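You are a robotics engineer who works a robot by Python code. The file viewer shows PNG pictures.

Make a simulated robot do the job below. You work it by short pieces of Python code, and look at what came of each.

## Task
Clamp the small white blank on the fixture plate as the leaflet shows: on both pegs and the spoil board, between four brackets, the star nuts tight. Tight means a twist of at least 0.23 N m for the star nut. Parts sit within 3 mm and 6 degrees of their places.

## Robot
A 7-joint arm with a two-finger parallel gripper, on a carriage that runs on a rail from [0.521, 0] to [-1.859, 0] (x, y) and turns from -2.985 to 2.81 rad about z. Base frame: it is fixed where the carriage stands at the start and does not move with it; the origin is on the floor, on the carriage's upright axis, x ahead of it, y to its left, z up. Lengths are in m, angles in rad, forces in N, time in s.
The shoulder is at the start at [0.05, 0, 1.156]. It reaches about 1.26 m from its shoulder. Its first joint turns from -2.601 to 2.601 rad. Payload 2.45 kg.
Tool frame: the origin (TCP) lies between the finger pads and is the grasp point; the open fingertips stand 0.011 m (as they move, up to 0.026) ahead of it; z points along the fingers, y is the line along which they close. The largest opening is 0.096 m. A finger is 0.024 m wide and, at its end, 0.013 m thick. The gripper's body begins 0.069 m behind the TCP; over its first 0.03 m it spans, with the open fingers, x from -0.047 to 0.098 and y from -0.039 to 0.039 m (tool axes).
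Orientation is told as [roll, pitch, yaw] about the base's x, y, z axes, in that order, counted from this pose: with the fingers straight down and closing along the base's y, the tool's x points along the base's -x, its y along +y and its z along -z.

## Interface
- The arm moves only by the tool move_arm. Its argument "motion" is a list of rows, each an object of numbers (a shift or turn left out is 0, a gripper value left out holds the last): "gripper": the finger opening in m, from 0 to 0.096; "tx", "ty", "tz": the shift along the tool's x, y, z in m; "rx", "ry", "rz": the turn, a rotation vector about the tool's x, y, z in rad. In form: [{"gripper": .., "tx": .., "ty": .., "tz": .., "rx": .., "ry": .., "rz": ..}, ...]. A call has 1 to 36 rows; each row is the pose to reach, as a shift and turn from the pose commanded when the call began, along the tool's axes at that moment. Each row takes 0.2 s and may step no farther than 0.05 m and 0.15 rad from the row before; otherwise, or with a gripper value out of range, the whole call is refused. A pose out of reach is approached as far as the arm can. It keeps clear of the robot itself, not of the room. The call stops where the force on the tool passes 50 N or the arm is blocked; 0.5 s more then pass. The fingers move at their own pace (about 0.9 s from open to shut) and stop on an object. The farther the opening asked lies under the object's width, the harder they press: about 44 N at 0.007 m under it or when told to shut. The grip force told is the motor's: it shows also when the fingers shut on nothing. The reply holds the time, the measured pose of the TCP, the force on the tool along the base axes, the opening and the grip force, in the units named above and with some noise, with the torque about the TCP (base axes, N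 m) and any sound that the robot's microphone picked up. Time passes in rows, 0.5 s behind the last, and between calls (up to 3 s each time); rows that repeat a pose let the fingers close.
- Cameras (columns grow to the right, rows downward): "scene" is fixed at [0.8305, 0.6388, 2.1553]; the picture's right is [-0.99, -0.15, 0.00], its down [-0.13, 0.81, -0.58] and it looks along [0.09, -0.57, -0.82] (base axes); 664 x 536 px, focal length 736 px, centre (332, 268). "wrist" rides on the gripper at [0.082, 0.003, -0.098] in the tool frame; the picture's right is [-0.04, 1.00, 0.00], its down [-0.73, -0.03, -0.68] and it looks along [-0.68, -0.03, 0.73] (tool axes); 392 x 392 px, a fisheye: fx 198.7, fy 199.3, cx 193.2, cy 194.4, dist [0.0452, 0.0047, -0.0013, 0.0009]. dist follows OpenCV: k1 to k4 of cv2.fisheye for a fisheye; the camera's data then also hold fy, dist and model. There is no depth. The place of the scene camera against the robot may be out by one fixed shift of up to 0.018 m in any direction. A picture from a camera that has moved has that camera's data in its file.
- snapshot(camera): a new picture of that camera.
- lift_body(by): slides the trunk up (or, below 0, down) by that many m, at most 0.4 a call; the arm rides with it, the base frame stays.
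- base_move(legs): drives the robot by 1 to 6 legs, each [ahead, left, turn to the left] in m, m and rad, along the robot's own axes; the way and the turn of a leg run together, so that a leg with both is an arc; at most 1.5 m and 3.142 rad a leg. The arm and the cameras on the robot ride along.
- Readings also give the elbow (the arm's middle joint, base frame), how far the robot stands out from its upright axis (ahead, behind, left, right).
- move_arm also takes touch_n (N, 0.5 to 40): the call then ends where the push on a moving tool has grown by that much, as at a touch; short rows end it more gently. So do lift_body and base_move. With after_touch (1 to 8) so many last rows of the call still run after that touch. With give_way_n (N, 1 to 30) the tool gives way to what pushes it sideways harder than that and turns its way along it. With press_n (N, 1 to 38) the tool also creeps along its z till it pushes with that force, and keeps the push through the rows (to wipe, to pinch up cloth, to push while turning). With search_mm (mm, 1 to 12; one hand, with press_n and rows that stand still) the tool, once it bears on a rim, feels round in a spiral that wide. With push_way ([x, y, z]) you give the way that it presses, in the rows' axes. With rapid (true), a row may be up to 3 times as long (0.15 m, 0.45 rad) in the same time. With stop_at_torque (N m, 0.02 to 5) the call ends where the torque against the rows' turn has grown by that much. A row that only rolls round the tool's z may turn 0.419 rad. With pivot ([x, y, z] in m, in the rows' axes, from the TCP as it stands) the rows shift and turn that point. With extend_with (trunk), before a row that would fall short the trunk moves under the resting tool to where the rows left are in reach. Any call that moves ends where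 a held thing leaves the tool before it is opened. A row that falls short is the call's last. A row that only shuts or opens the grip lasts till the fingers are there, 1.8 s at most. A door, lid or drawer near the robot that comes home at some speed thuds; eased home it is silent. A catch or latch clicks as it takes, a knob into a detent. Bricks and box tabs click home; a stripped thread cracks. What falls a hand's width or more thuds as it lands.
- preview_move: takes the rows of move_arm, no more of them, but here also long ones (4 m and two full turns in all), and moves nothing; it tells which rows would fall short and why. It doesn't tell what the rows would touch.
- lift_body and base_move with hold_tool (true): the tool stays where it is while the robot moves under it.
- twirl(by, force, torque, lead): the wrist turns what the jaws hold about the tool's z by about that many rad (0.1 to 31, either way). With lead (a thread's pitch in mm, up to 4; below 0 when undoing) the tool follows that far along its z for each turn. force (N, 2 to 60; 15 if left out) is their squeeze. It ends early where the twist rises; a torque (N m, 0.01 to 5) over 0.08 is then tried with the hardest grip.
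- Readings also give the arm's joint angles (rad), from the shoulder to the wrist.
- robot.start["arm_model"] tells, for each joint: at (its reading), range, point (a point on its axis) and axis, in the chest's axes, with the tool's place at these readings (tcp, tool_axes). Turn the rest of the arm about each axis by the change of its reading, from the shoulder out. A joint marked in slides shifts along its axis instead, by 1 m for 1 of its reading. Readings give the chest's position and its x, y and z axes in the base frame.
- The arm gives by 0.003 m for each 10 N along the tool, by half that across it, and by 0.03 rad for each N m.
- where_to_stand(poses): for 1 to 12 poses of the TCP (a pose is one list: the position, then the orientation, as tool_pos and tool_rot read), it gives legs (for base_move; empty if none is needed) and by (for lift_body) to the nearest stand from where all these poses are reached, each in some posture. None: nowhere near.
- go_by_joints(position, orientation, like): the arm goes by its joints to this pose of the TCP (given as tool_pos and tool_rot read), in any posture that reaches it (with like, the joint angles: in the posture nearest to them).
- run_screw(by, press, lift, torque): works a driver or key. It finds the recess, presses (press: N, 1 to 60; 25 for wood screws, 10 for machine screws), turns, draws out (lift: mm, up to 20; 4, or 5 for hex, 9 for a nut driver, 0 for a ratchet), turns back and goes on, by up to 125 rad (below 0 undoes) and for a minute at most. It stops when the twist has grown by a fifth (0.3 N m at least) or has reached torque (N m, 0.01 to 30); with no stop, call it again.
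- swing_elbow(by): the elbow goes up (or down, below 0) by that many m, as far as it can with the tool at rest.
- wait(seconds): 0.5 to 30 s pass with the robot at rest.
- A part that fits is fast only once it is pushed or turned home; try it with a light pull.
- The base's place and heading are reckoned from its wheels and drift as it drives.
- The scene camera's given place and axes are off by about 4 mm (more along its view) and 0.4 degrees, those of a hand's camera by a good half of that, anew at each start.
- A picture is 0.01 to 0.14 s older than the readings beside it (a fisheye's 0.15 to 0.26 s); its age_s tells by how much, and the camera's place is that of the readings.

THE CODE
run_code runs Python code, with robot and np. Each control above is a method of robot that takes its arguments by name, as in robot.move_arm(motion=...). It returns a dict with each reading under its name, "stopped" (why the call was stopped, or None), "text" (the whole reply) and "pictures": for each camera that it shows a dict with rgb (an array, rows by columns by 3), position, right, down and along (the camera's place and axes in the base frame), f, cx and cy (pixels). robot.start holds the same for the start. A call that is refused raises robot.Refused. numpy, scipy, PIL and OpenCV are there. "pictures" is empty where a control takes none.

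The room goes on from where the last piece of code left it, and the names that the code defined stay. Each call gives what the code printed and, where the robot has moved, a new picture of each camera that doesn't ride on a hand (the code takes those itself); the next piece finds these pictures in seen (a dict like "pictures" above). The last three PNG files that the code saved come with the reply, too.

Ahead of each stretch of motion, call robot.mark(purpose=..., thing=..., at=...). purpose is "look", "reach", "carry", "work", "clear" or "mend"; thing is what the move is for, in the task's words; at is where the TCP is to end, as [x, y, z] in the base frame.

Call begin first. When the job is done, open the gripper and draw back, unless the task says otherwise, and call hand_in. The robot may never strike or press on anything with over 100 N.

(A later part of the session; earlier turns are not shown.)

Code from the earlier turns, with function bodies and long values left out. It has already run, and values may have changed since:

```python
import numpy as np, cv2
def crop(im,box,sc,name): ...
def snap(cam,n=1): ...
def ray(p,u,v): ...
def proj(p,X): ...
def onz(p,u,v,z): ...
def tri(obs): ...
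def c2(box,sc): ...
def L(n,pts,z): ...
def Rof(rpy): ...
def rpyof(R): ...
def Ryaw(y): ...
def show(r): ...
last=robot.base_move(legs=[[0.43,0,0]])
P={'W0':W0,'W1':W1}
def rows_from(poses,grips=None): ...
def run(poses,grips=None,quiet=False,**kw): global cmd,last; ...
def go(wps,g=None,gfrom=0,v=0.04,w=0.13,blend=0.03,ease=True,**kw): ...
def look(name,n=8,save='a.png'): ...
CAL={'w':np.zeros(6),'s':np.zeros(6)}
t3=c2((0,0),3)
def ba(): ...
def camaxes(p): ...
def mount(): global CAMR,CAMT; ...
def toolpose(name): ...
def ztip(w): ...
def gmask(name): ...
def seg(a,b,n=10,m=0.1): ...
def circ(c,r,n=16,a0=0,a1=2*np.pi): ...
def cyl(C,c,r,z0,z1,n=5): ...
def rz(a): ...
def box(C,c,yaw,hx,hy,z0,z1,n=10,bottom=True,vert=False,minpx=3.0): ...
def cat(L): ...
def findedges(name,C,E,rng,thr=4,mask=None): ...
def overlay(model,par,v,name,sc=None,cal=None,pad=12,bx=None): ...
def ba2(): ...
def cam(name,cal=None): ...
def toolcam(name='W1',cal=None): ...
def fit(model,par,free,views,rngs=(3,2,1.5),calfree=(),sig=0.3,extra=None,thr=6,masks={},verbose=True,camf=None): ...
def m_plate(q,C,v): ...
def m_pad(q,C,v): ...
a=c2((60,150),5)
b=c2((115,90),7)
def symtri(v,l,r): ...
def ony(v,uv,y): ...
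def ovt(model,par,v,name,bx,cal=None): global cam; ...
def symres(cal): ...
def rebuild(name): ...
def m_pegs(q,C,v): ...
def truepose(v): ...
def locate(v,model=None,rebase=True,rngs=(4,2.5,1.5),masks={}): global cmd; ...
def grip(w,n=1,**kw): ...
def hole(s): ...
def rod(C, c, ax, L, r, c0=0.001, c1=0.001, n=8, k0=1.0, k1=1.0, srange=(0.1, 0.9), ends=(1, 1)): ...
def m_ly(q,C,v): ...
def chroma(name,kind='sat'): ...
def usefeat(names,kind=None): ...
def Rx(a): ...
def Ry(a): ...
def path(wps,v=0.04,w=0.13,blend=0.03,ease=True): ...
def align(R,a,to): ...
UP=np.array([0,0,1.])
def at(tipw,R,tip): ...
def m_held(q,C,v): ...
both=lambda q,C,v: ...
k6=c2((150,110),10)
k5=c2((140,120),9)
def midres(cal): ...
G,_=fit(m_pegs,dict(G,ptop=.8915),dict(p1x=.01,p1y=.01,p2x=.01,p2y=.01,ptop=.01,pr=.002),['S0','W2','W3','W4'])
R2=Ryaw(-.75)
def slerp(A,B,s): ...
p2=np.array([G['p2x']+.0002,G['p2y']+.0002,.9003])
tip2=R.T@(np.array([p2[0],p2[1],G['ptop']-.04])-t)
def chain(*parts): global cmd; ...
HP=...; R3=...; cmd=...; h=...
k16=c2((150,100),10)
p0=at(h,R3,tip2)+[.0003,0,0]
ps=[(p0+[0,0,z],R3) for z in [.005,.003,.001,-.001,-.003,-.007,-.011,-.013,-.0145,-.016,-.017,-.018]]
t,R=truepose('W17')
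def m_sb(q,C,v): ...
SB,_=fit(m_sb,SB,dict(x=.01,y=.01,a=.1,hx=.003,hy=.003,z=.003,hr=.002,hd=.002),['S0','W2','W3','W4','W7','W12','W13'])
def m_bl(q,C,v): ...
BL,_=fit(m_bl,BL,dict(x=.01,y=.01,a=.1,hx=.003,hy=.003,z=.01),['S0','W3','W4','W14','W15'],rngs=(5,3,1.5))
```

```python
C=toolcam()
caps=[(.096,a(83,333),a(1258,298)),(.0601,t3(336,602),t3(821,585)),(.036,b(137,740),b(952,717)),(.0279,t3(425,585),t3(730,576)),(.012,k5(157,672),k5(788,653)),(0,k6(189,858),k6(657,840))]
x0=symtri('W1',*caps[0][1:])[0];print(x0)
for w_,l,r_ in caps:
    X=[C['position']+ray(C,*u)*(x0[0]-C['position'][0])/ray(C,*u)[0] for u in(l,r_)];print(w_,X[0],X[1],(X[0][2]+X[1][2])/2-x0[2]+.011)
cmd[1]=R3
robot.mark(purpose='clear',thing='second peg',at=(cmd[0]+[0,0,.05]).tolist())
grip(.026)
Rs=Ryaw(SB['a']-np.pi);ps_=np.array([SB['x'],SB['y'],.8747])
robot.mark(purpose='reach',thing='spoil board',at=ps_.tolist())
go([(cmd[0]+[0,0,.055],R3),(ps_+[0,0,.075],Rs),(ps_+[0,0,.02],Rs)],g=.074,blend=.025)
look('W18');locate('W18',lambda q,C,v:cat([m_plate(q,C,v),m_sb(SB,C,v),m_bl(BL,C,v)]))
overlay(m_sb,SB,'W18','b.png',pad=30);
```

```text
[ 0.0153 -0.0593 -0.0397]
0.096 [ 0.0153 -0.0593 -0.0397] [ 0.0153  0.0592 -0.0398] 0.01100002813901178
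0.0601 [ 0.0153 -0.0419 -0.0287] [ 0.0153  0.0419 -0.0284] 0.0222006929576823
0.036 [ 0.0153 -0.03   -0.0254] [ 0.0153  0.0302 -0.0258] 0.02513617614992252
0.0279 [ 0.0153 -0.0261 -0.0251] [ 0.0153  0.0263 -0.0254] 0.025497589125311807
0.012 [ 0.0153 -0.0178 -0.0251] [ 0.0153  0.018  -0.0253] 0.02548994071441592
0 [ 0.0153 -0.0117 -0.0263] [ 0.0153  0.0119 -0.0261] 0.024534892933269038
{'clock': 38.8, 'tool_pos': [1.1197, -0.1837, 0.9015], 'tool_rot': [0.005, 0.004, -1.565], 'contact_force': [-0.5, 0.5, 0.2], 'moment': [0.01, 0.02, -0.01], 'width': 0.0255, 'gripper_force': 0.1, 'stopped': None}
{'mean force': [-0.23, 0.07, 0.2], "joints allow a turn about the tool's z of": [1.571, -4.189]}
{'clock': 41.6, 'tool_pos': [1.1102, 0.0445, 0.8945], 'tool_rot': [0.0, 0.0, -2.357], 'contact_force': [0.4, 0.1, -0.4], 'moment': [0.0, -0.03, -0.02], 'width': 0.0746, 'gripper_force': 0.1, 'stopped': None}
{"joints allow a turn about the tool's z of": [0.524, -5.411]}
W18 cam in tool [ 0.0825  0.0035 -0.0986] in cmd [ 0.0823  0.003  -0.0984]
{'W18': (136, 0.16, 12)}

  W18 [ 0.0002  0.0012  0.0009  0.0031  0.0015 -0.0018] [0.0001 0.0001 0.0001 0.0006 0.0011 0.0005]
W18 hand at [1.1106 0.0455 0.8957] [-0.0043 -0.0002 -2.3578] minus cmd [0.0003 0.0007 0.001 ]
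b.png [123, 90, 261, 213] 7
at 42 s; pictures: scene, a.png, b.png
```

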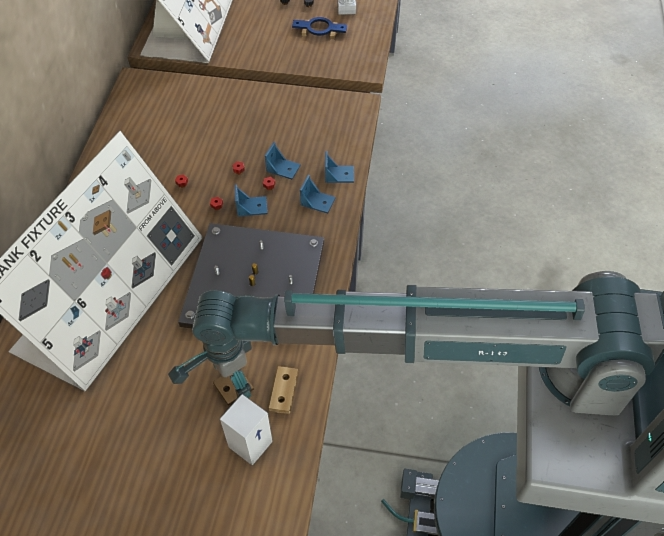

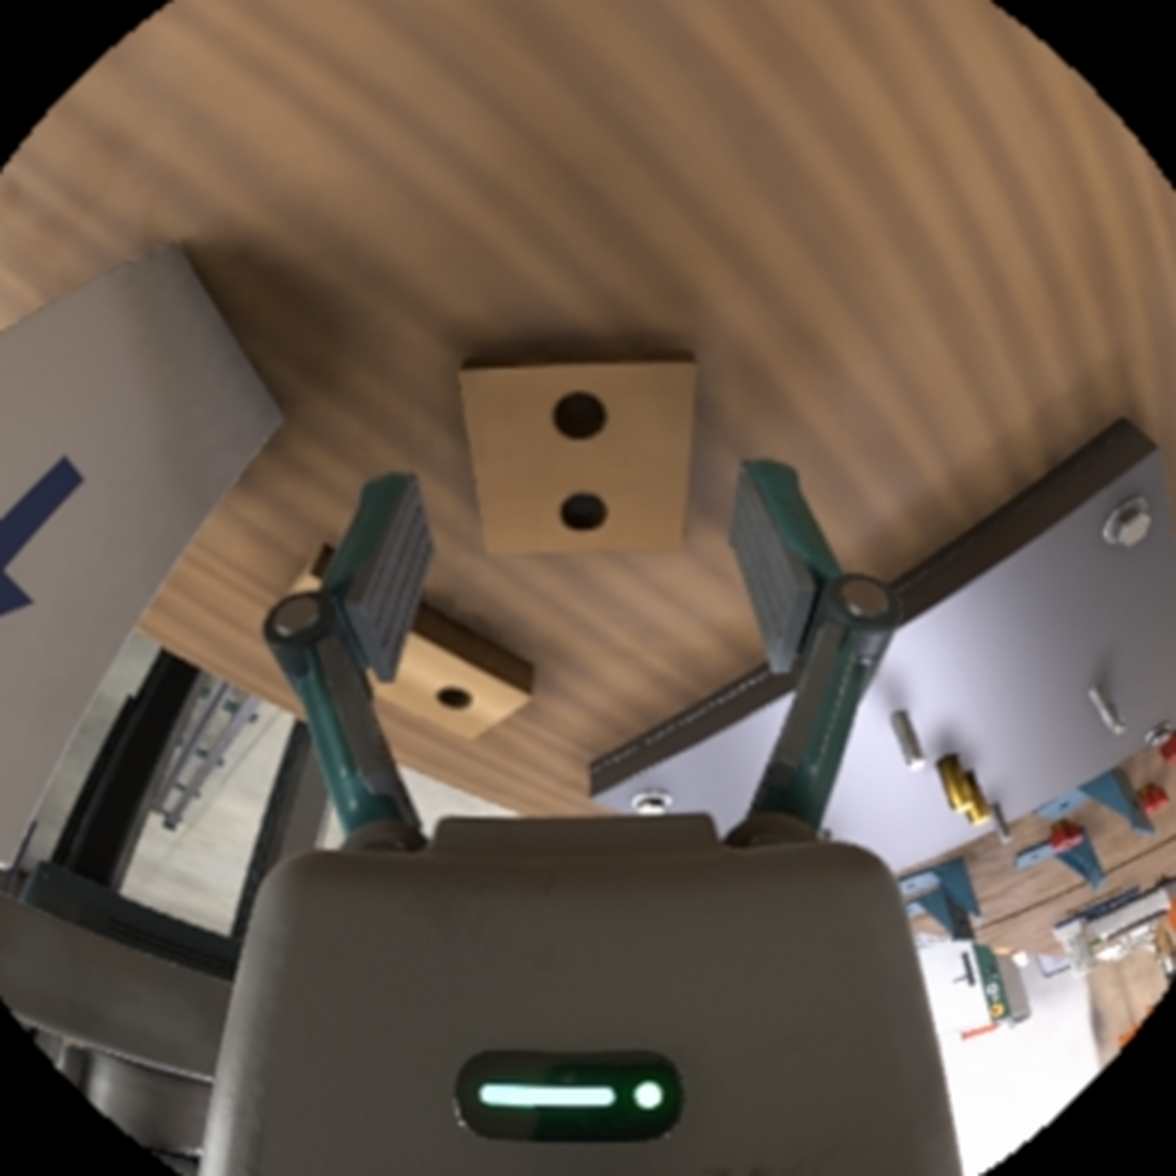

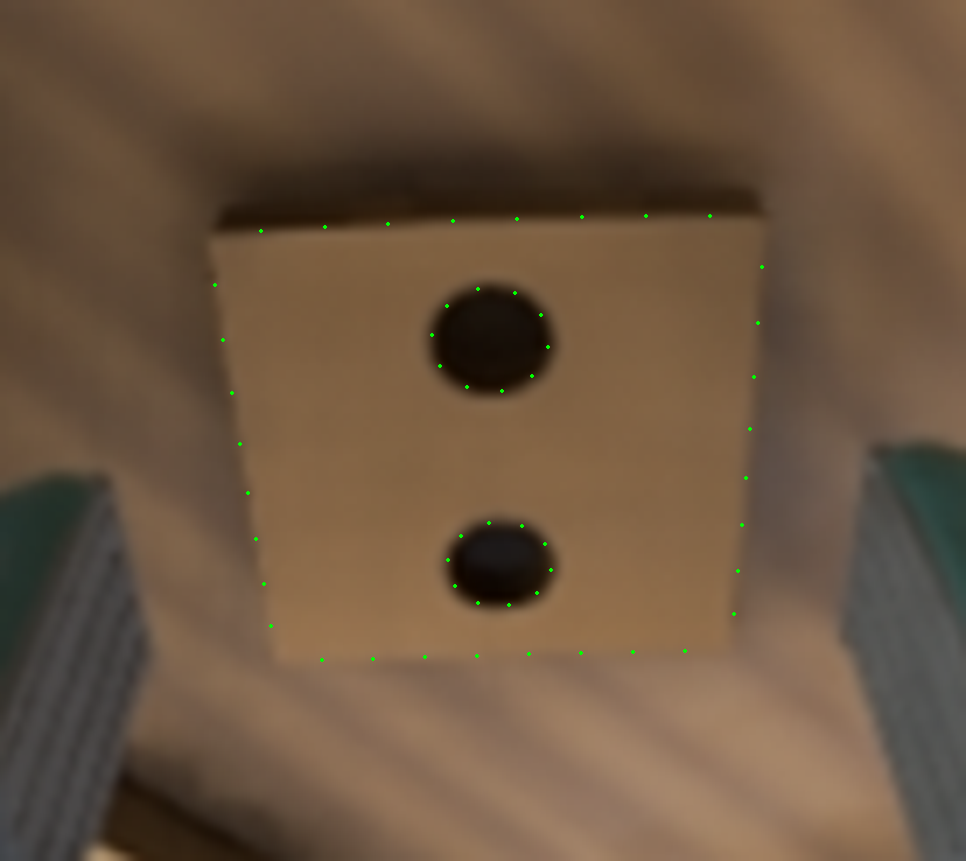

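```python
def ztip(w): return float(np.interp(w,[0,.012,.02,.028,.036,.048,.06,.07,.08,.096],[.0246,.0255,.0257,.0255,.0251,.024,.0222,.02,.0172,.011]))
ps_=np.array([SB['x'],SB['y'],.8742])
go([(ps_,Rs)],v=.012)
grip(.0525)
look('W19',save=None);locate('W19',lambda q,C,v:cat([m_plate(q,C,v),m_bl(BL,C,v)]))
SB2,_=fit(m_sb,SB,dict(x=.01,y=.01,a=.1,z=.002,hr=.002),['W19'])
overlay(m_sb,SB2,'W19','c.png',pad=30)
t,R=truepose('W19');sbt=R.T@(np.array([SB2['x'],SB2['y'],SB2['z']])-t);print(sbt,SB2['a']-np.pi-rpyof(R)[2])
pc=np.array([G['px'],G['py'],G['pz']])
if .054<last['width']<.061:
    R3=Ryaw(-np.pi/2+G['pa']);p=cmd[0].copy()
    robot.mark(purpose='carry',thing='spoil board',at=at(pc+[0,0,.008],R3,sbt).tolist())
    go([(p+[0,0,.075],Rs),(at(pc+[0,0,.065],R3,sbt),R3),(at(pc+[0,0,.041],R3,sbt),R3)],blend=.025,v=.035)
    look('W20');locate('W20')
```

```text
{'clock': 42.7, 'tool_pos': [1.1104, 0.0443, 0.8736], 'tool_rot': [0.0, 0.0, -2.357], 'contact_force': [-0.5, 1.1, 0.0], 'moment': [0.03, -0.03, 0.01], 'width': 0.0746, 'gripper_force': 0.0, 'stopped': None}
{"joints allow a turn about the tool's z of": [0.524, -5.411]}
{'clock': 43.9, 'tool_pos': [1.1103, 0.0445, 0.8734], 'tool_rot': [0.0, 0.0, -2.365], 'contact_force': [1.0, 0.8, 1.6], 'moment': [0.0, -0.01, 0.03], 'width': 0.0578, 'gripper_force': 26.2, 'stopped': None}
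{'mean force': [-0.08, -0.14, -0.11], "joints allow a turn about the tool's z of": [0.524, -5.411]}
W19 cam in tool [ 0.0809  0.0037 -0.0977] in cmd [ 0.0807  0.0039 -0.0969]
{'W19': (79, 0.13, 7)}

  W19 [-0.0003  0.0004 -0.0003  0.0027  0.0002 -0.0002] [0.0001 0.0001 0.0001 0.0006 0.0011 0.0006]
W19 hand at [1.1099 0.0443 0.873 ] [-0.0027  0.0014 -2.3638] minus cmd [-0.0004 -0.0005 -0.0012]
{'W19': (35, 0.1, 0)}
x=1.1101(0.0001)  y=0.0446(0.0001)  a=0.7798(0.0032)  z=0.8587(0.0003)  hr=0.0065(0.0001)
c.png [116, 102, 266, 231] 6
[ 0.0003 -0.0001  0.0143] 0.0020164580473762683
{'clock': 46.8, 'tool_pos': [1.1211, -0.1999, 0.9255], 'tool_rot': [0.003, -0.001, -1.569], 'contact_force': [0.5, -0.2, 0.4], 'moment': [0.06, 0.0, 0.02], 'width': 0.0578, 'gripper_force': 26.5, 'stopped': None}
{"joints allow a turn about the tool's z of": [1.745, -4.189]}
W20 cam in tool [ 0.082   0.0021 -0.0986] in cmd [ 0.0825  0.0019 -0.0991]
{'W20': (61, 0.22, 9)}

  W20 [-0.0009 -0.0009  0.0006  0.0018  0.0021 -0.0001] [0.0001 0.0001 0.0001 0.0011 0.0011 0.0011]
W20 hand at [ 1.1202 -0.201   0.9263] [ 0.0009  0.0002 -1.5671] minus cmd [-0.0006 -0.0007  0.0014]
at 47 s; pictures: scene, c.png, a.png
```

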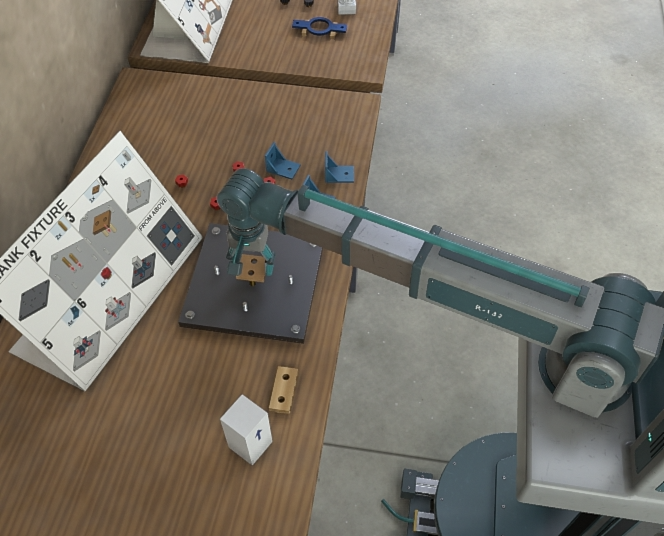

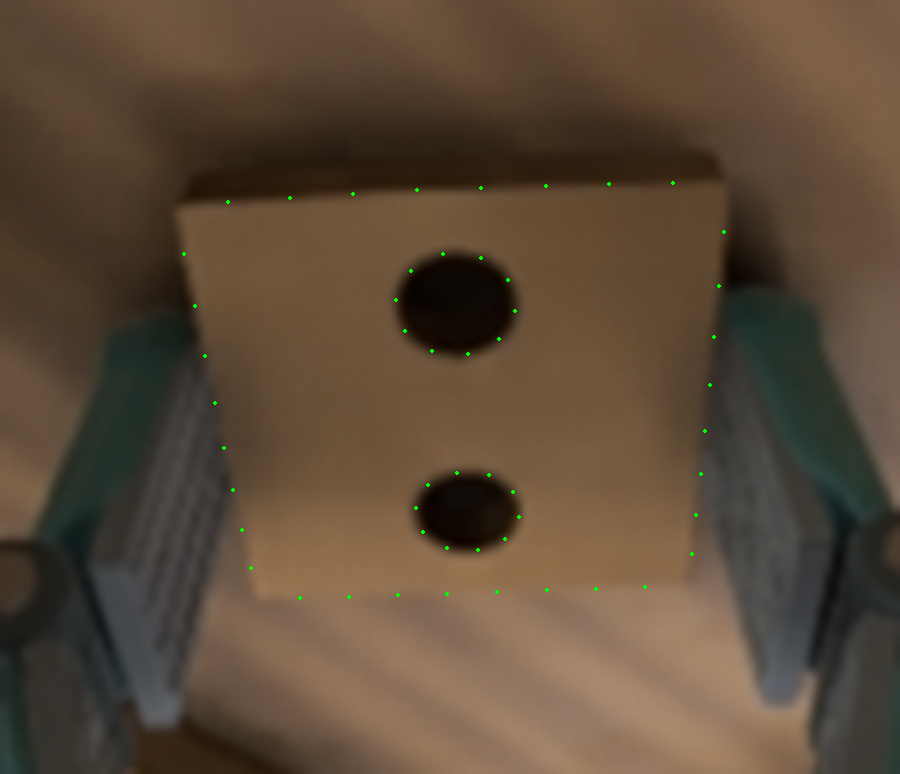

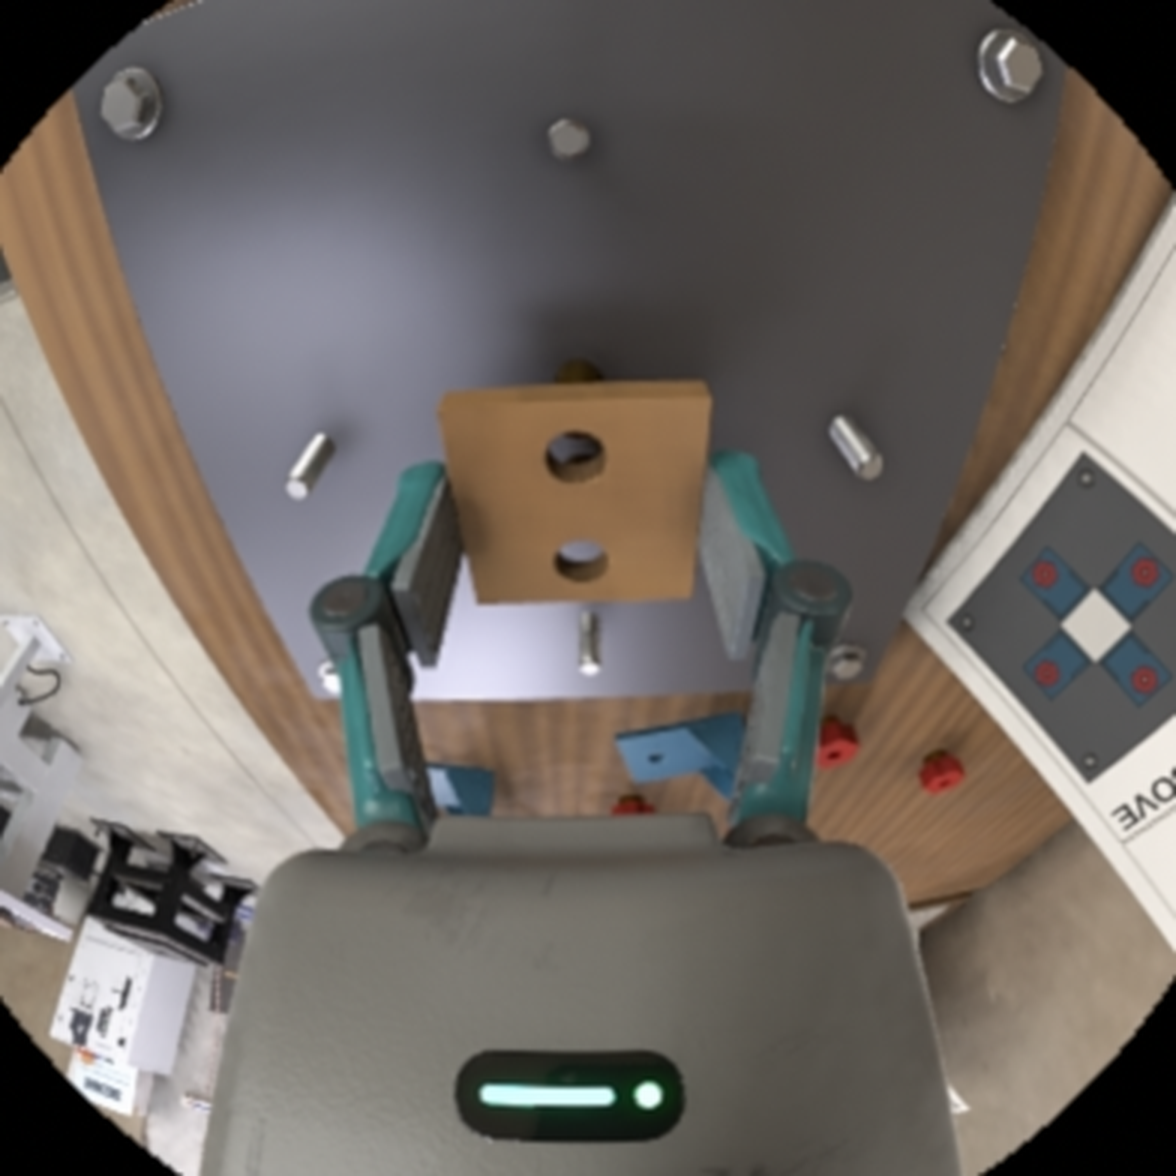

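```python
G.update(bd=.112,br=.008,sh=.026,sd=.08,sr=.004)
def stud(k,q=None):
    q=q or G;return np.array([q['px'],q['py'],q['pz']])+rz(q['pa']+k*np.pi/2)@[q['sd'],0,0]
def m_pl2(q,C,v,studs=(0,1,2,3),srange=(.15,.85)):
    c=np.array([q['px'],q['py'],q['pz']]);R=rz(q['pa'])
    L=[box(C,c,q['pa'],q['ph'],q['ph'],q['T'],q['pz'],16,bottom=True)]
    L+=[rod(C,stud(k,q)+[0,0,q['sh']/2],UP,q['sh'],q['sr'],.0005,.0005,4,srange=srange,ends=(0,1)) for k in studs]
    for sx in(-1,1):
        for sy in(-1,1):
            b_=c+R@[sx*q['bd'],sy*q['bd'],.0008];d=b_-C['position'];an=np.arctan2(d[1],d[0])
            L+=[circ(b_,q['br'],3,an+s*np.pi/2-.4,an+s*np.pi/2+.4) for s in(-1,1)]
    return cat(L)
for v in['W2','W7','W12','W13','W16','W17']:
    _,c=fit(m_plate,G,{},[v],rngs=(1.5,),calfree=[v],verbose=False);CAL[v]=c[v]
G2,_=fit(m_pl2,G,dict(bd=.003,br=.002,sh=.005,sd=.002,sr=.001,px=.002,py=.002,pa=.01),['W2','W3','W4','W7','W8','W9','W12','W13','W16','W17'])
G.update({k:G2[k] for k in['bd','br','sh','sr']})
locate('W20',m_pl2);overlay(m_pl2,G,'W20','a.png',3)
t,R=truepose('W20');c=t+R@sbt
SB3,_=fit(m_sb,dict(SB2,x=c[0],y=c[1],z=c[2],a=np.pi/2),dict(x=.01,y=.01,a=.1),['W20']);print(c-pc,SB3['x']-pc[0],SB3['y']-pc[1])
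```

```text
{'W2': (65, 0.2, 5), 'W3': (90, 0.27, 16), 'W4': (73, 0.2, 11), 'W7': (60, 0.19, 6), 'W8': (102, 0.14, 13), 'W9': (90, 0.17, 10), 'W12': (114, 0.28, 18), 'W13': (110, 0.21, 17), 'W16': (99, 0.27, 13), 'W17': (90, 0.2, 13)}
bd=0.1114(0.0001)  br=0.0068(0.0001)  sh=0.0234(0.0001)  sd=0.0798(0.0000)  sr=0.0040(0.0000)  px=1.1208(0.0000)  py=-0.2001(0.0000)  pa=-0.0016(0.0002)
{'W20': (76, 0.22, 4)}

  W20 [-0.0009 -0.0005  0.0004  0.0002  0.003   0.0002] [0.0001 0.0001 0.0001 0.001  0.001  0.001 ]
W20 hand at [ 1.1202 -0.2005  0.9262] [ 0.     -0.0014 -1.5669] minus cmd [ 0.      0.0004 -0.0001]
a.png [16, 0, 365, 244] 3
{'W20': (36, 0.19, 1)}
x=1.1200(0.0001)  y=-0.2001(0.0001)  a=1.5756(0.0037)
[-0.0006 -0.0003  0.0423] -0.0007477821788657302 -0.00010092563265545751
at 47 s; pictures: a.png
```

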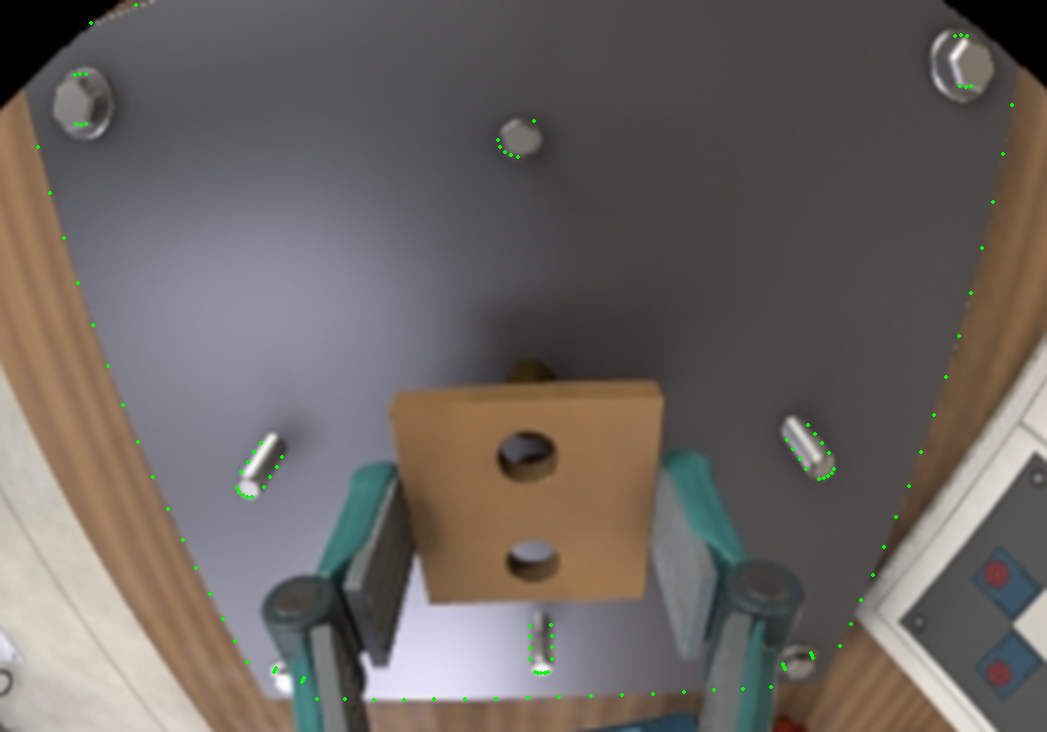

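```python
G.update(br=.0095,bd=.112)
G2,_=fit(m_pl2,G,dict(bd=.003,br=.002,sh=.005),['W2','W3','W4','W7','W8','W12','W13','W16','W17'],rngs=(1.5,1.2))
G.update({k:G2[k] for k in['bd','br','sh']})
p0=at(pc+[0,0,.008],R3,sbt)+[-.0001,0,0]
ps=[(p0+[0,0,z],R3) for z in [.030,.027,.025,.023,.020,.015,.010,.006,.003,.0015,0,-.001,-.002,-.003]]
run(ps,touch_n=5)
look('W21');locate('W21',m_pl2,rngs=(3,1.5))
t,R=truepose('W21');print(t+R@sbt-pc)
```

```text
{'W2': (58, 0.2, 1), 'W3': (93, 0.3, 8), 'W4': (76, 0.2, 5), 'W7': (58, 0.14, 2), 'W8': (94, 0.1, 10), 'W12': (116, 0.3, 7), 'W13': (114, 0.24, 6), 'W16': (93, 0.2, 7), 'W17': (91, 0.1, 8)}
bd=0.1107(0.0001)  br=0.0092(0.0000)  sh=0.0234(0.0001)
{'clock': 49.9, 'tool_pos': [1.1219, -0.1995, 0.8931], 'tool_rot': [0.005, -0.001, -1.569], 'contact_force': [-0.1, -0.2, 1.0], 'moment': [0.03, 0.0, 0.01], 'width': 0.0578, 'gripper_force': 26.2, 'stopped': "stopped in row 13: the force on the tool changed by as much as was asked; the commanded pose now lies on the row's line, as far along as the tool got"}
{"joints allow a turn about the tool's z of": [1.745, -4.189], 'stopped in row 13': "the force on the tool changed by as much as was asked; the commanded pose now lies on the row's line, as far along as the tool got"}
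W21 cam in tool [ 0.0824  0.0036 -0.0979] in cmd [ 0.0825  0.0029 -0.0978]
{'W21': (88, 0.14, 3)}

  W21 [-0.0008 -0.0004 -0.0002 -0.0009  0.0014 -0.0003] [0.0001 0.0001 0.0001 0.0009 0.0006 0.0005]
W21 hand at [ 1.1214 -0.1998  0.8929] [ 0.0026 -0.0015 -1.5678] minus cmd [-0.0005 -0.0003 -0.0002]
[0.0006 0.0004 0.009 ]
at 50 s; pictures: scene, a.png
```

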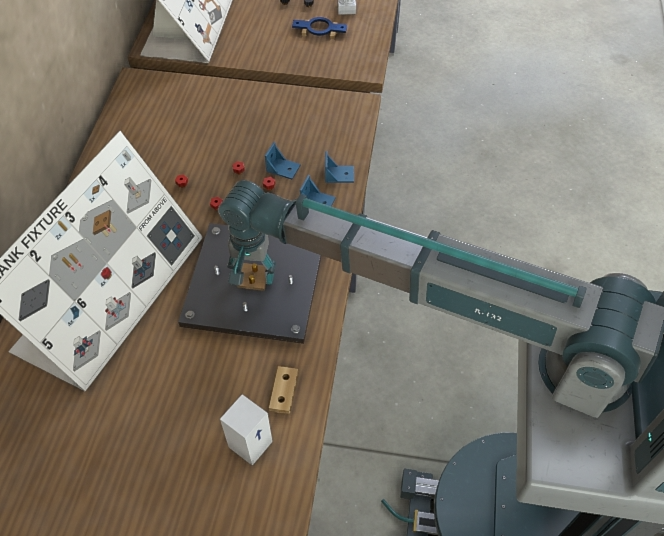

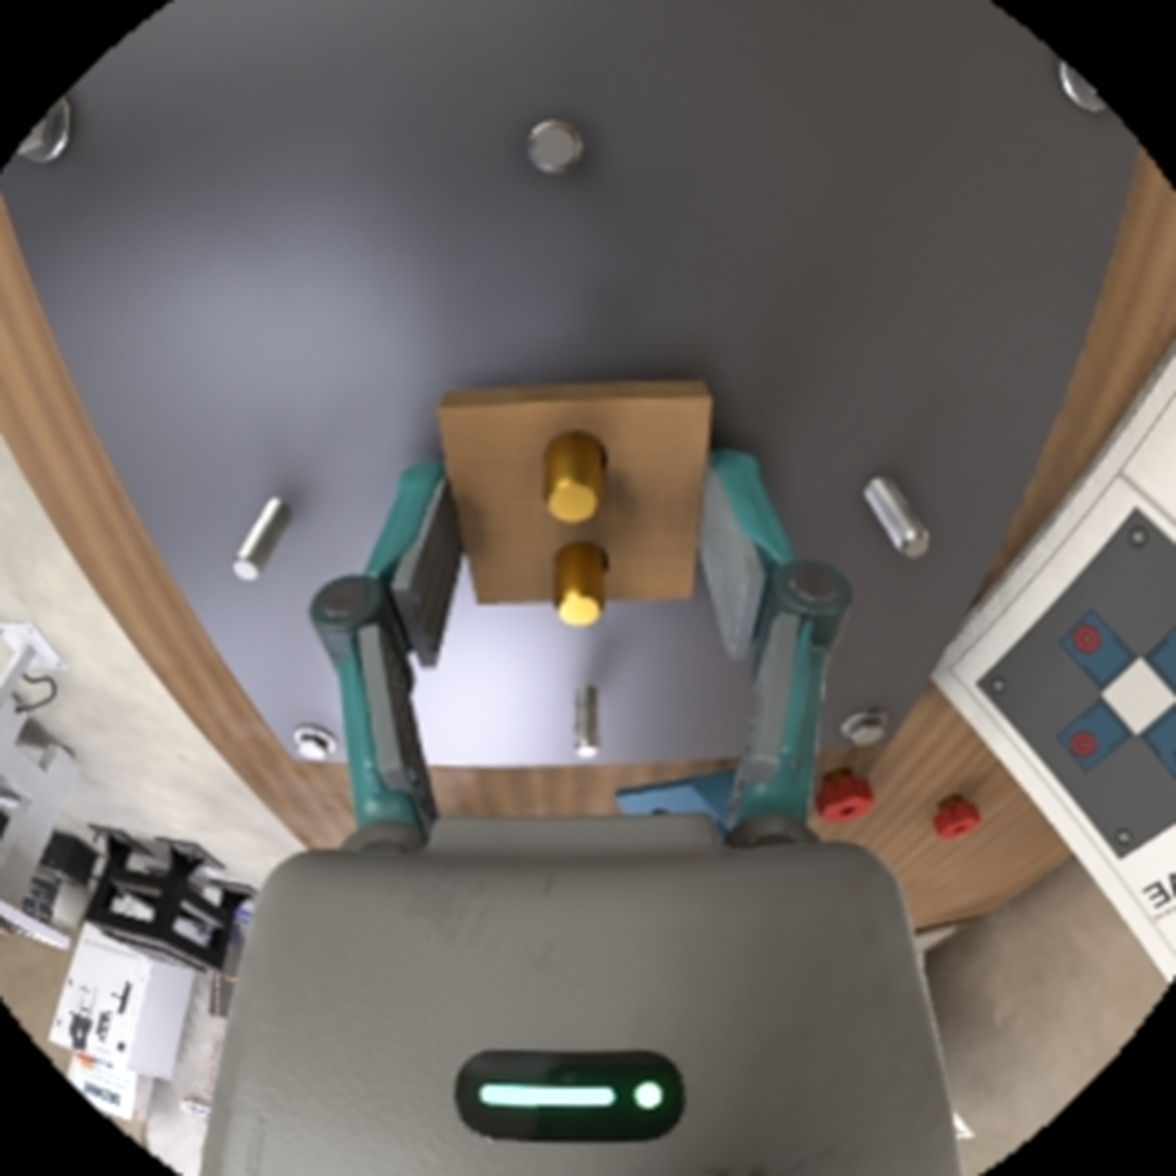

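```python
cmd[1]=R3
robot.mark(purpose='clear',thing='spoil board',at=(cmd[0]+[0,0,.06]).tolist())
grip(.08)
Rb=Ryaw(BL['a']-np.pi/2);pb=np.array([BL['x'],BL['y'],.963])
robot.mark(purpose='reach',thing='white blank',at=pb.tolist())
go([(cmd[0]+[0,0,.065],slerp(R3,Rb,.03)),(pb+[.025,-.12,.07],slerp(R3,Rb,.72)),(pb+[0,0,.072],Rb),(pb+[0,0,.042],Rb)],blend=.025)
m_all=lambda q,C,v:cat([m_pl2(q,C,v),m_bl(BL,C,v),box(C,[q['rx'],q['ry']],q['ra'],q['rhx'],q['rhy'],q['T'],q['rz'],6,bottom=False)])
look('W22');locate('W22',m_all);overlay(m_all,G,'W22','a.png',3);
```

```text
{'clock': 50.6, 'tool_pos': [1.1219, -0.1995, 0.8931], 'tool_rot': [0.005, -0.001, -1.569], 'contact_force': [0.6, -0.1, -0.2], 'moment': [0.0, -0.01, 0.01], 'width': 0.0797, 'gripper_force': 0.1, 'stopped': None}
{'mean force': [-0.3, -0.18, 0.0], "joints allow a turn about the tool's z of": [1.745, -4.189]}
{'clock': 54.0, 'tool_pos': [1.0504, 0.1555, 1.0058], 'tool_rot': [0.004, -0.004, -0.488], 'contact_force': [0.3, -0.1, -0.5], 'moment': [-0.01, 0.0, -0.01], 'width': 0.0797, 'gripper_force': 0.2, 'stopped': None}
{"joints allow a turn about the tool's z of": [2.094, -3.665]}
W22 cam in tool [ 0.0812  0.0036 -0.0977] in cmd [ 0.0829  0.0024 -0.0982]
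{'W22': (143, 0.12, 11)}

  W22 [-0.0001  0.0005  0.0002 -0.0017 -0.0029  0.0015] [0.0001 0.0001 0.0002 0.0005 0.001  0.0005]
W22 hand at [1.0508 0.156  1.006 ] [ 0.0027 -0.0081 -0.4868] minus cmd [-0.0011  0.0006  0.001 ]
a.png [0, 73, 245, 275] 3
at 54 s; pictures: scene, a.png
```

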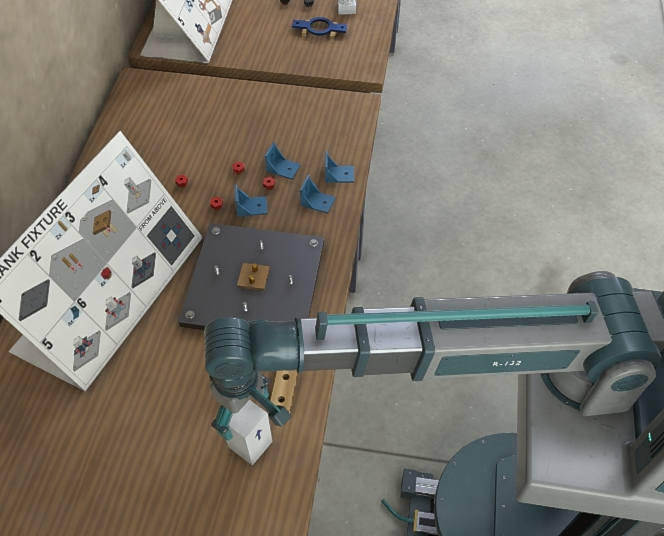

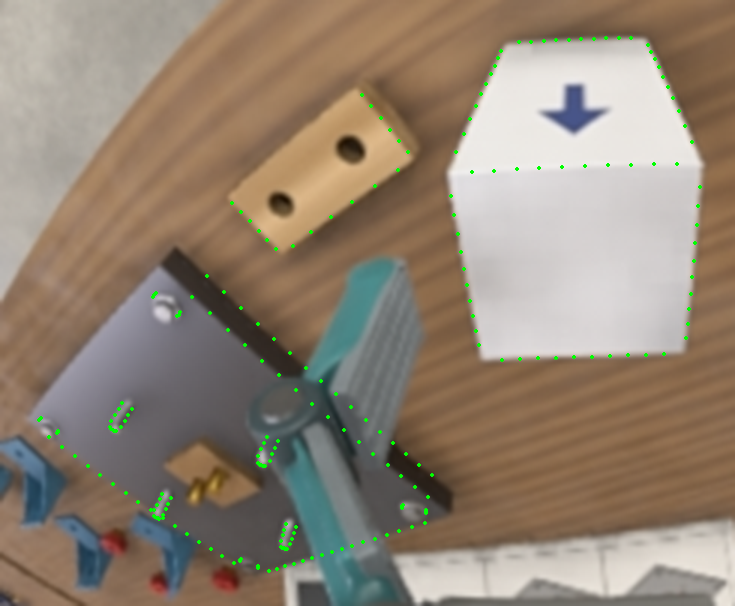

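```python
cmd[1]=slerp(cmd[1],truepose('W22')[1],.5)
go([(pb-[.0003,0,0],Rb)],v=.018)
grip(.052)
look('W23',save=None);locate('W23',m_all)
BL2,_=fit(m_bl,BL,dict(x=.01,y=.01,a=.1),['W23'])
overlay(m_bl,BL2,'W23','c.png',pad=30)
t,R=truepose('W23');blb=R.T@(np.array([BL2['x'],BL2['y'],G['T']])-t);blR=R.T@rz(BL2['a']);print(blb,blR)
if .054<last['width']<.061:
    R4=rz(np.pi/2+G['pa'])@blR.T;print(rpyof(R4));p=cmd[0].copy()
    robot.mark(purpose='carry',thing='white blank',at=at(pc+[0,0,.008],R4,blb).tolist())
    go([(p+[0,0,.085],Rb),(at(pc+[0,0,.06],R4,blb),R4),(at(pc+[0,0,.032],R4,blb),R4)],blend=.025,v=.035)
    look('W24');locate('W24',lambda q,C,v:m_pl2(q,C,v,studs=(1,2,3)));P['S24']=snap('scene',8)
    crop(P['S24']['rgb'],[200,210,310,320],8,'b.png')
```

```text
{'clock': 55.3, 'tool_pos': [1.0506, 0.1548, 0.9621], 'tool_rot': [-0.001, 0.005, -0.489], 'contact_force': [-0.1, 0.3, 0.0], 'moment': [0.01, 0.04, -0.01], 'width': 0.0797, 'gripper_force': 0.1, 'stopped': None}
{"joints allow a turn about the tool's z of": [2.094, -3.665]}
{'clock': 56.5, 'tool_pos': [1.0507, 0.155, 0.9621], 'tool_rot': [-0.001, 0.005, -0.489], 'contact_force': [0.5, 0.4, 0.5], 'moment': [0.05, -0.05, -0.03], 'width': 0.058, 'gripper_force': 34.6, 'stopped': None}
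{'mean force': [0.42, 0.19, -0.19], "joints allow a turn about the tool's z of": [2.094, -3.665]}
W23 cam in tool [ 0.0805  0.0053 -0.0986] in cmd [ 0.0806  0.0044 -0.0981]
{'W23': (154, 0.15, 20)}

  W23 [-0.0004  0.0003  0.0001 -0.0018 -0.0043  0.0023] [0.0001 0.0001 0.0001 0.0004 0.001  0.0004]
W23 hand at [1.0512 0.1557 0.9624] [-0.0017 -0.0008 -0.4864] minus cmd [-0.0004  0.0003 -0.0006]
{'W23': (45, 0.1, 1)}
x=1.0518(0.0001)  y=0.1554(0.0001)  a=1.0815(0.0046)
c.png [106, 64, 276, 264] 5
[-0.0006  0.0002  0.1123] [[-0.0029  1.     -0.0008]
 [ 1.      0.0029 -0.0017]
 [-0.0017 -0.0008 -1.    ]]
[-0.0017 -0.0008  0.0017]
{'clock': 60.4, 'tool_pos': [1.1219, -0.1992, 1.0124], 'tool_rot': [-0.002, 0.006, -0.002], 'contact_force': [-0.3, 0.4, -3.7], 'moment': [-0.01, -0.02, 0.0], 'width': 0.058, 'gripper_force': 34.6, 'stopped': None}
{"joints allow a turn about the tool's z of": [3.316, -2.618]}
W24 cam in tool [ 0.0839  0.0006 -0.0979] in cmd [ 0.0813  0.0017 -0.0971]
{'W24': (77, 0.29, 7)}

  W24 [-0.0011 -0.0017  0.0006  0.0022 -0.0001 -0.    ] [0.0003 0.0002 0.0002 0.0011 0.0019 0.0008]
W24 hand at [ 1.1204 -0.2015  1.0131] [-0.0009  0.0051 -0.0016] minus cmd [ 0.0004 -0.0015 -0.0007]
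at 60 s; pictures: scene, c.png, a.png, b.png
```

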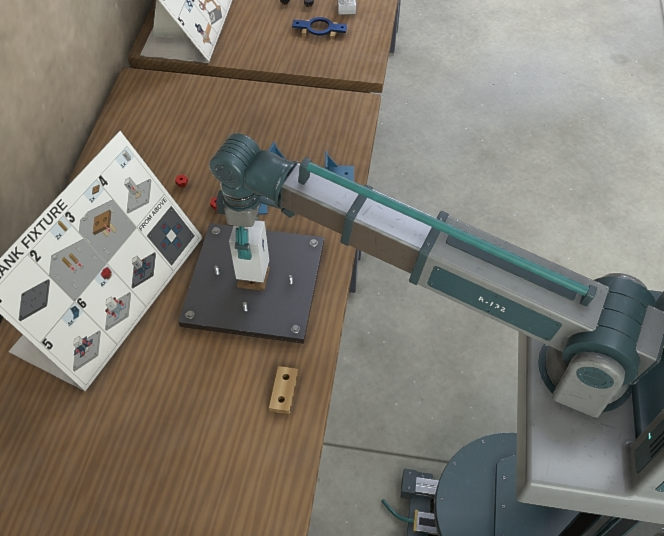

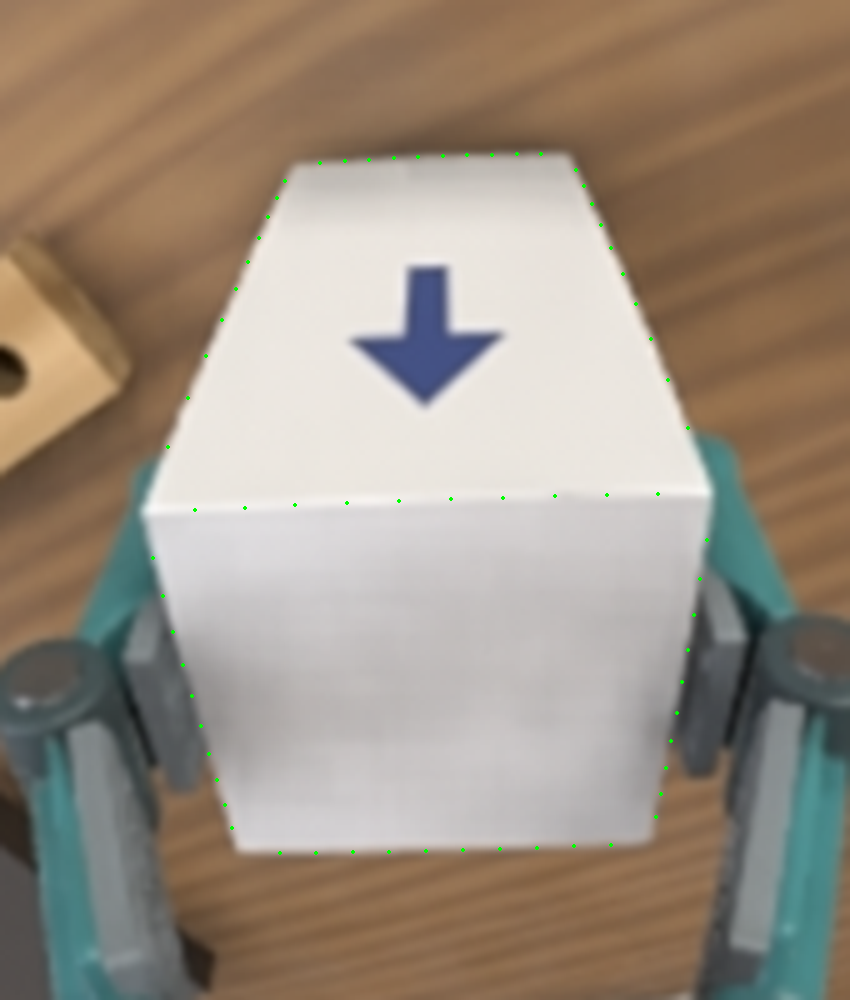

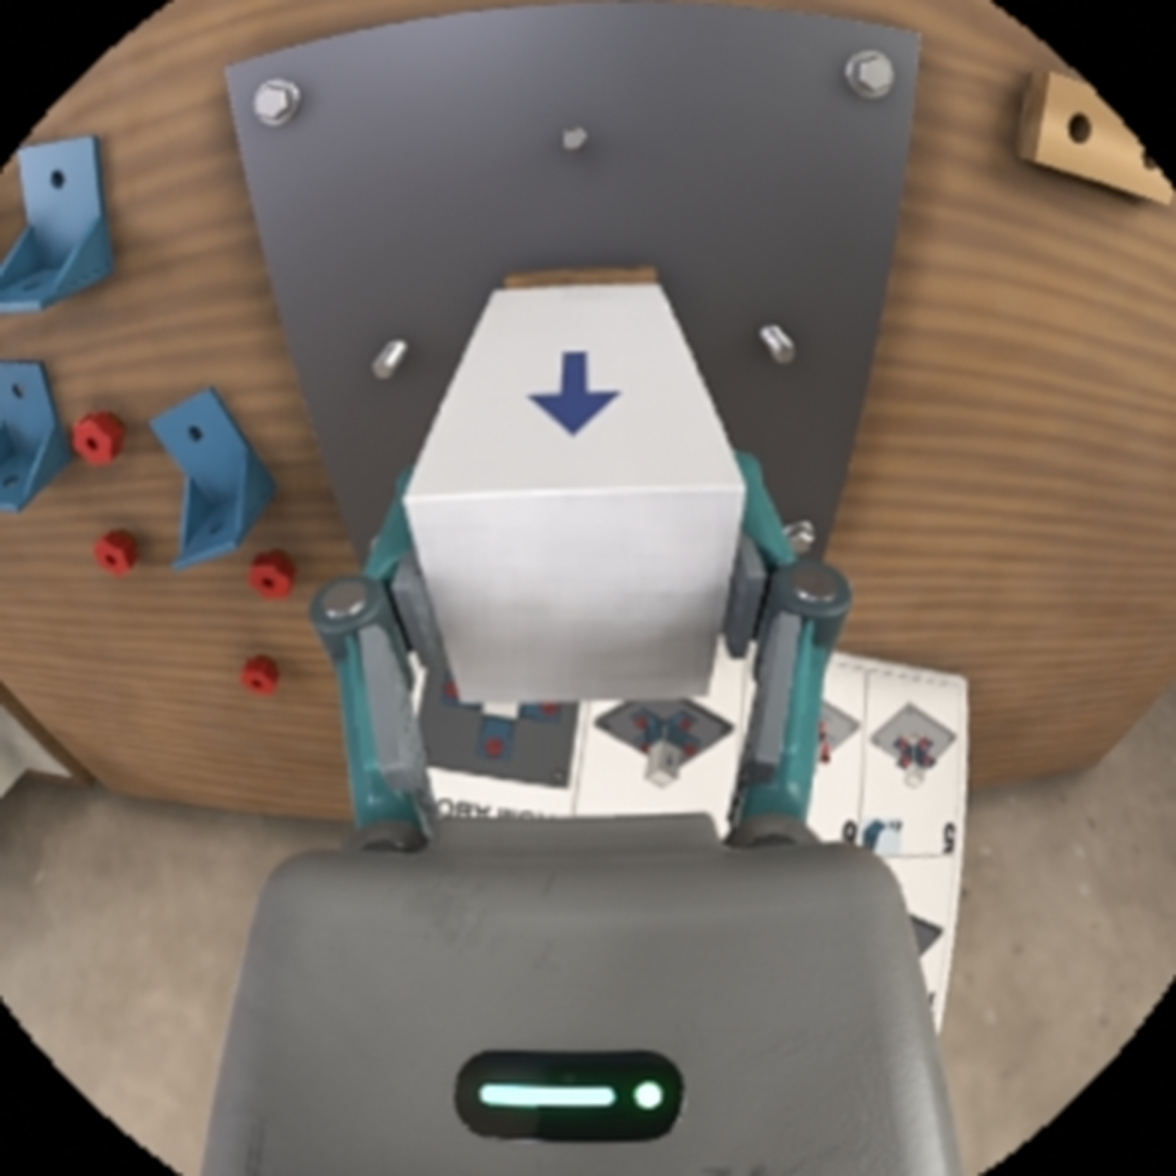

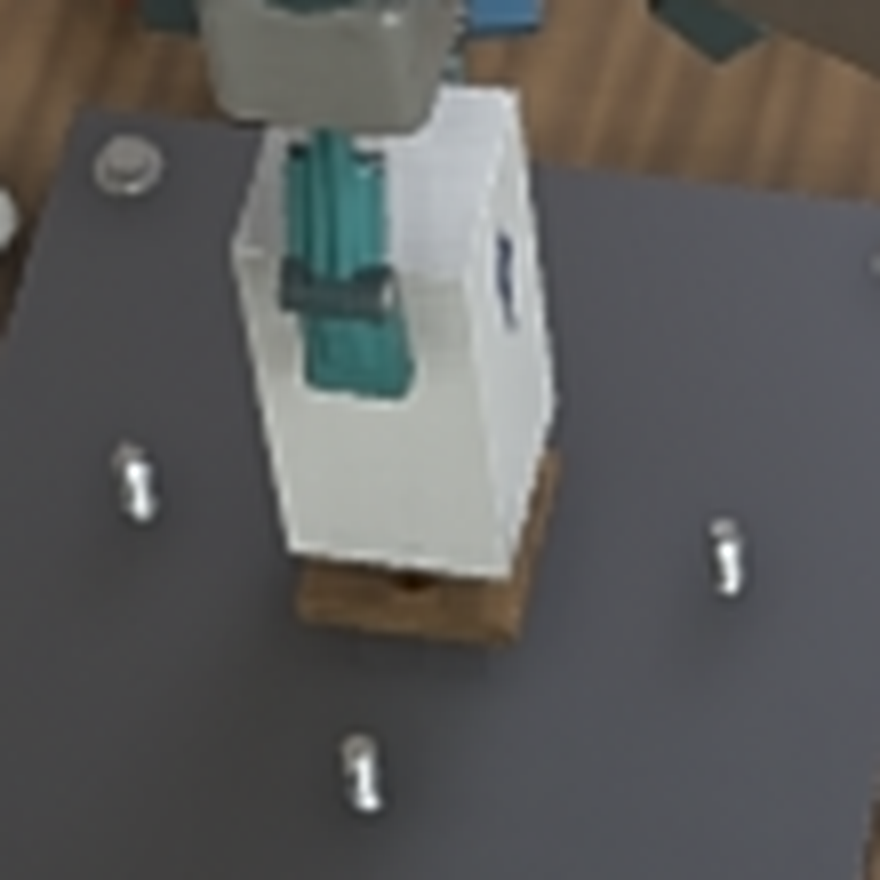

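```python
def hullmask(v,pts,d=5,base=True):
    m=np.zeros(P[v]['rgb'].shape[:2],np.uint8)
    for p_ in pts:
        cv2.fillConvexPoly(m,cv2.convexHull(np.round(proj(cam(v),p_)).astype(np.int32)),1)
    m=cv2.dilate(m,np.ones((d,d),np.uint8));return m|gmask(v) if base else m
t,R=truepose('W24');foot=t+R@blb
cor=np.array([foot+[sx*.029,sy*.029,z] for sx in(-1,1) for sy in(-1,1) for z in(-.03,0,.06,.13)])
locate('W24',m_pl2,masks={'W24':hullmask('W24',[cor])},rngs=(1.5,1.2))
t,R=truepose('W24');foot=t+R@blb;print('foot',foot-pc)
d=pc-foot;d[:2]*=.8
ps=[(cmd[0]+d+[0,0,z],cmd[1]) for z in [.029,.027,.025,.023,.021,.018,.014,.011,.0095,.008,.007,.006,.005]]
run(ps,touch_n=8)
look('W25');locate('W25',m_pl2,masks={'W25':hullmask('W24',[cor])},rngs=(3,1.5));P['S25']=snap('scene',8)
t,R=truepose('W25');print('foot',t+R@blb-pc)
crop(P['S25']['rgb'],[200,210,310,320],8,'b.png')
```

```text
{'W24': (83, 0.27, 7)}

  W24 [-0.0008 -0.0014  0.0006  0.0008  0.0009 -0.0004] [0.0003 0.0002 0.0002 0.0009 0.0017 0.0008]
W24 hand at [ 1.1206 -0.2012  1.0131] [-0.0023  0.0062 -0.0019] minus cmd [ 0.0002  0.0003 -0.    ]
foot [-0.0002 -0.0013  0.0313]
{'clock': 63.4, 'tool_pos': [1.1208, -0.2, 0.9906], 'tool_rot': [-0.002, 0.005, -0.002], 'contact_force': [0.0, 1.0, -2.5], 'moment': [0.02, -0.01, -0.03], 'width': 0.058, 'gripper_force': 34.8, 'stopped': "stopped in row 13: the force on the tool changed by as much as was asked; the commanded pose now lies on the row's line, as far along as the tool got"}
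{"joints allow a turn about the tool's z of": [3.316, -2.618], 'stopped in row 13': "the force on the tool changed by as much as was asked; the commanded pose now lies on the row's line, as far along as the tool got"}
W25 cam in tool [ 0.0824  0.0024 -0.0993] in cmd [ 0.0818  0.0028 -0.0998]
{'W25': (72, 0.27, 7)}

  W25 [-0.0001 -0.0003  0.0006  0.0014 -0.0011 -0.0007] [0.0003 0.0002 0.0001 0.0014 0.0019 0.0007]
W25 hand at [ 1.1207 -0.2003  0.9916] [-0.0013  0.0032 -0.0023] minus cmd [-0.0001 -0.0003  0.001 ]
foot [ 0.0003 -0.0003  0.0098]
at 63 s; pictures: scene, a.png, b.png
```

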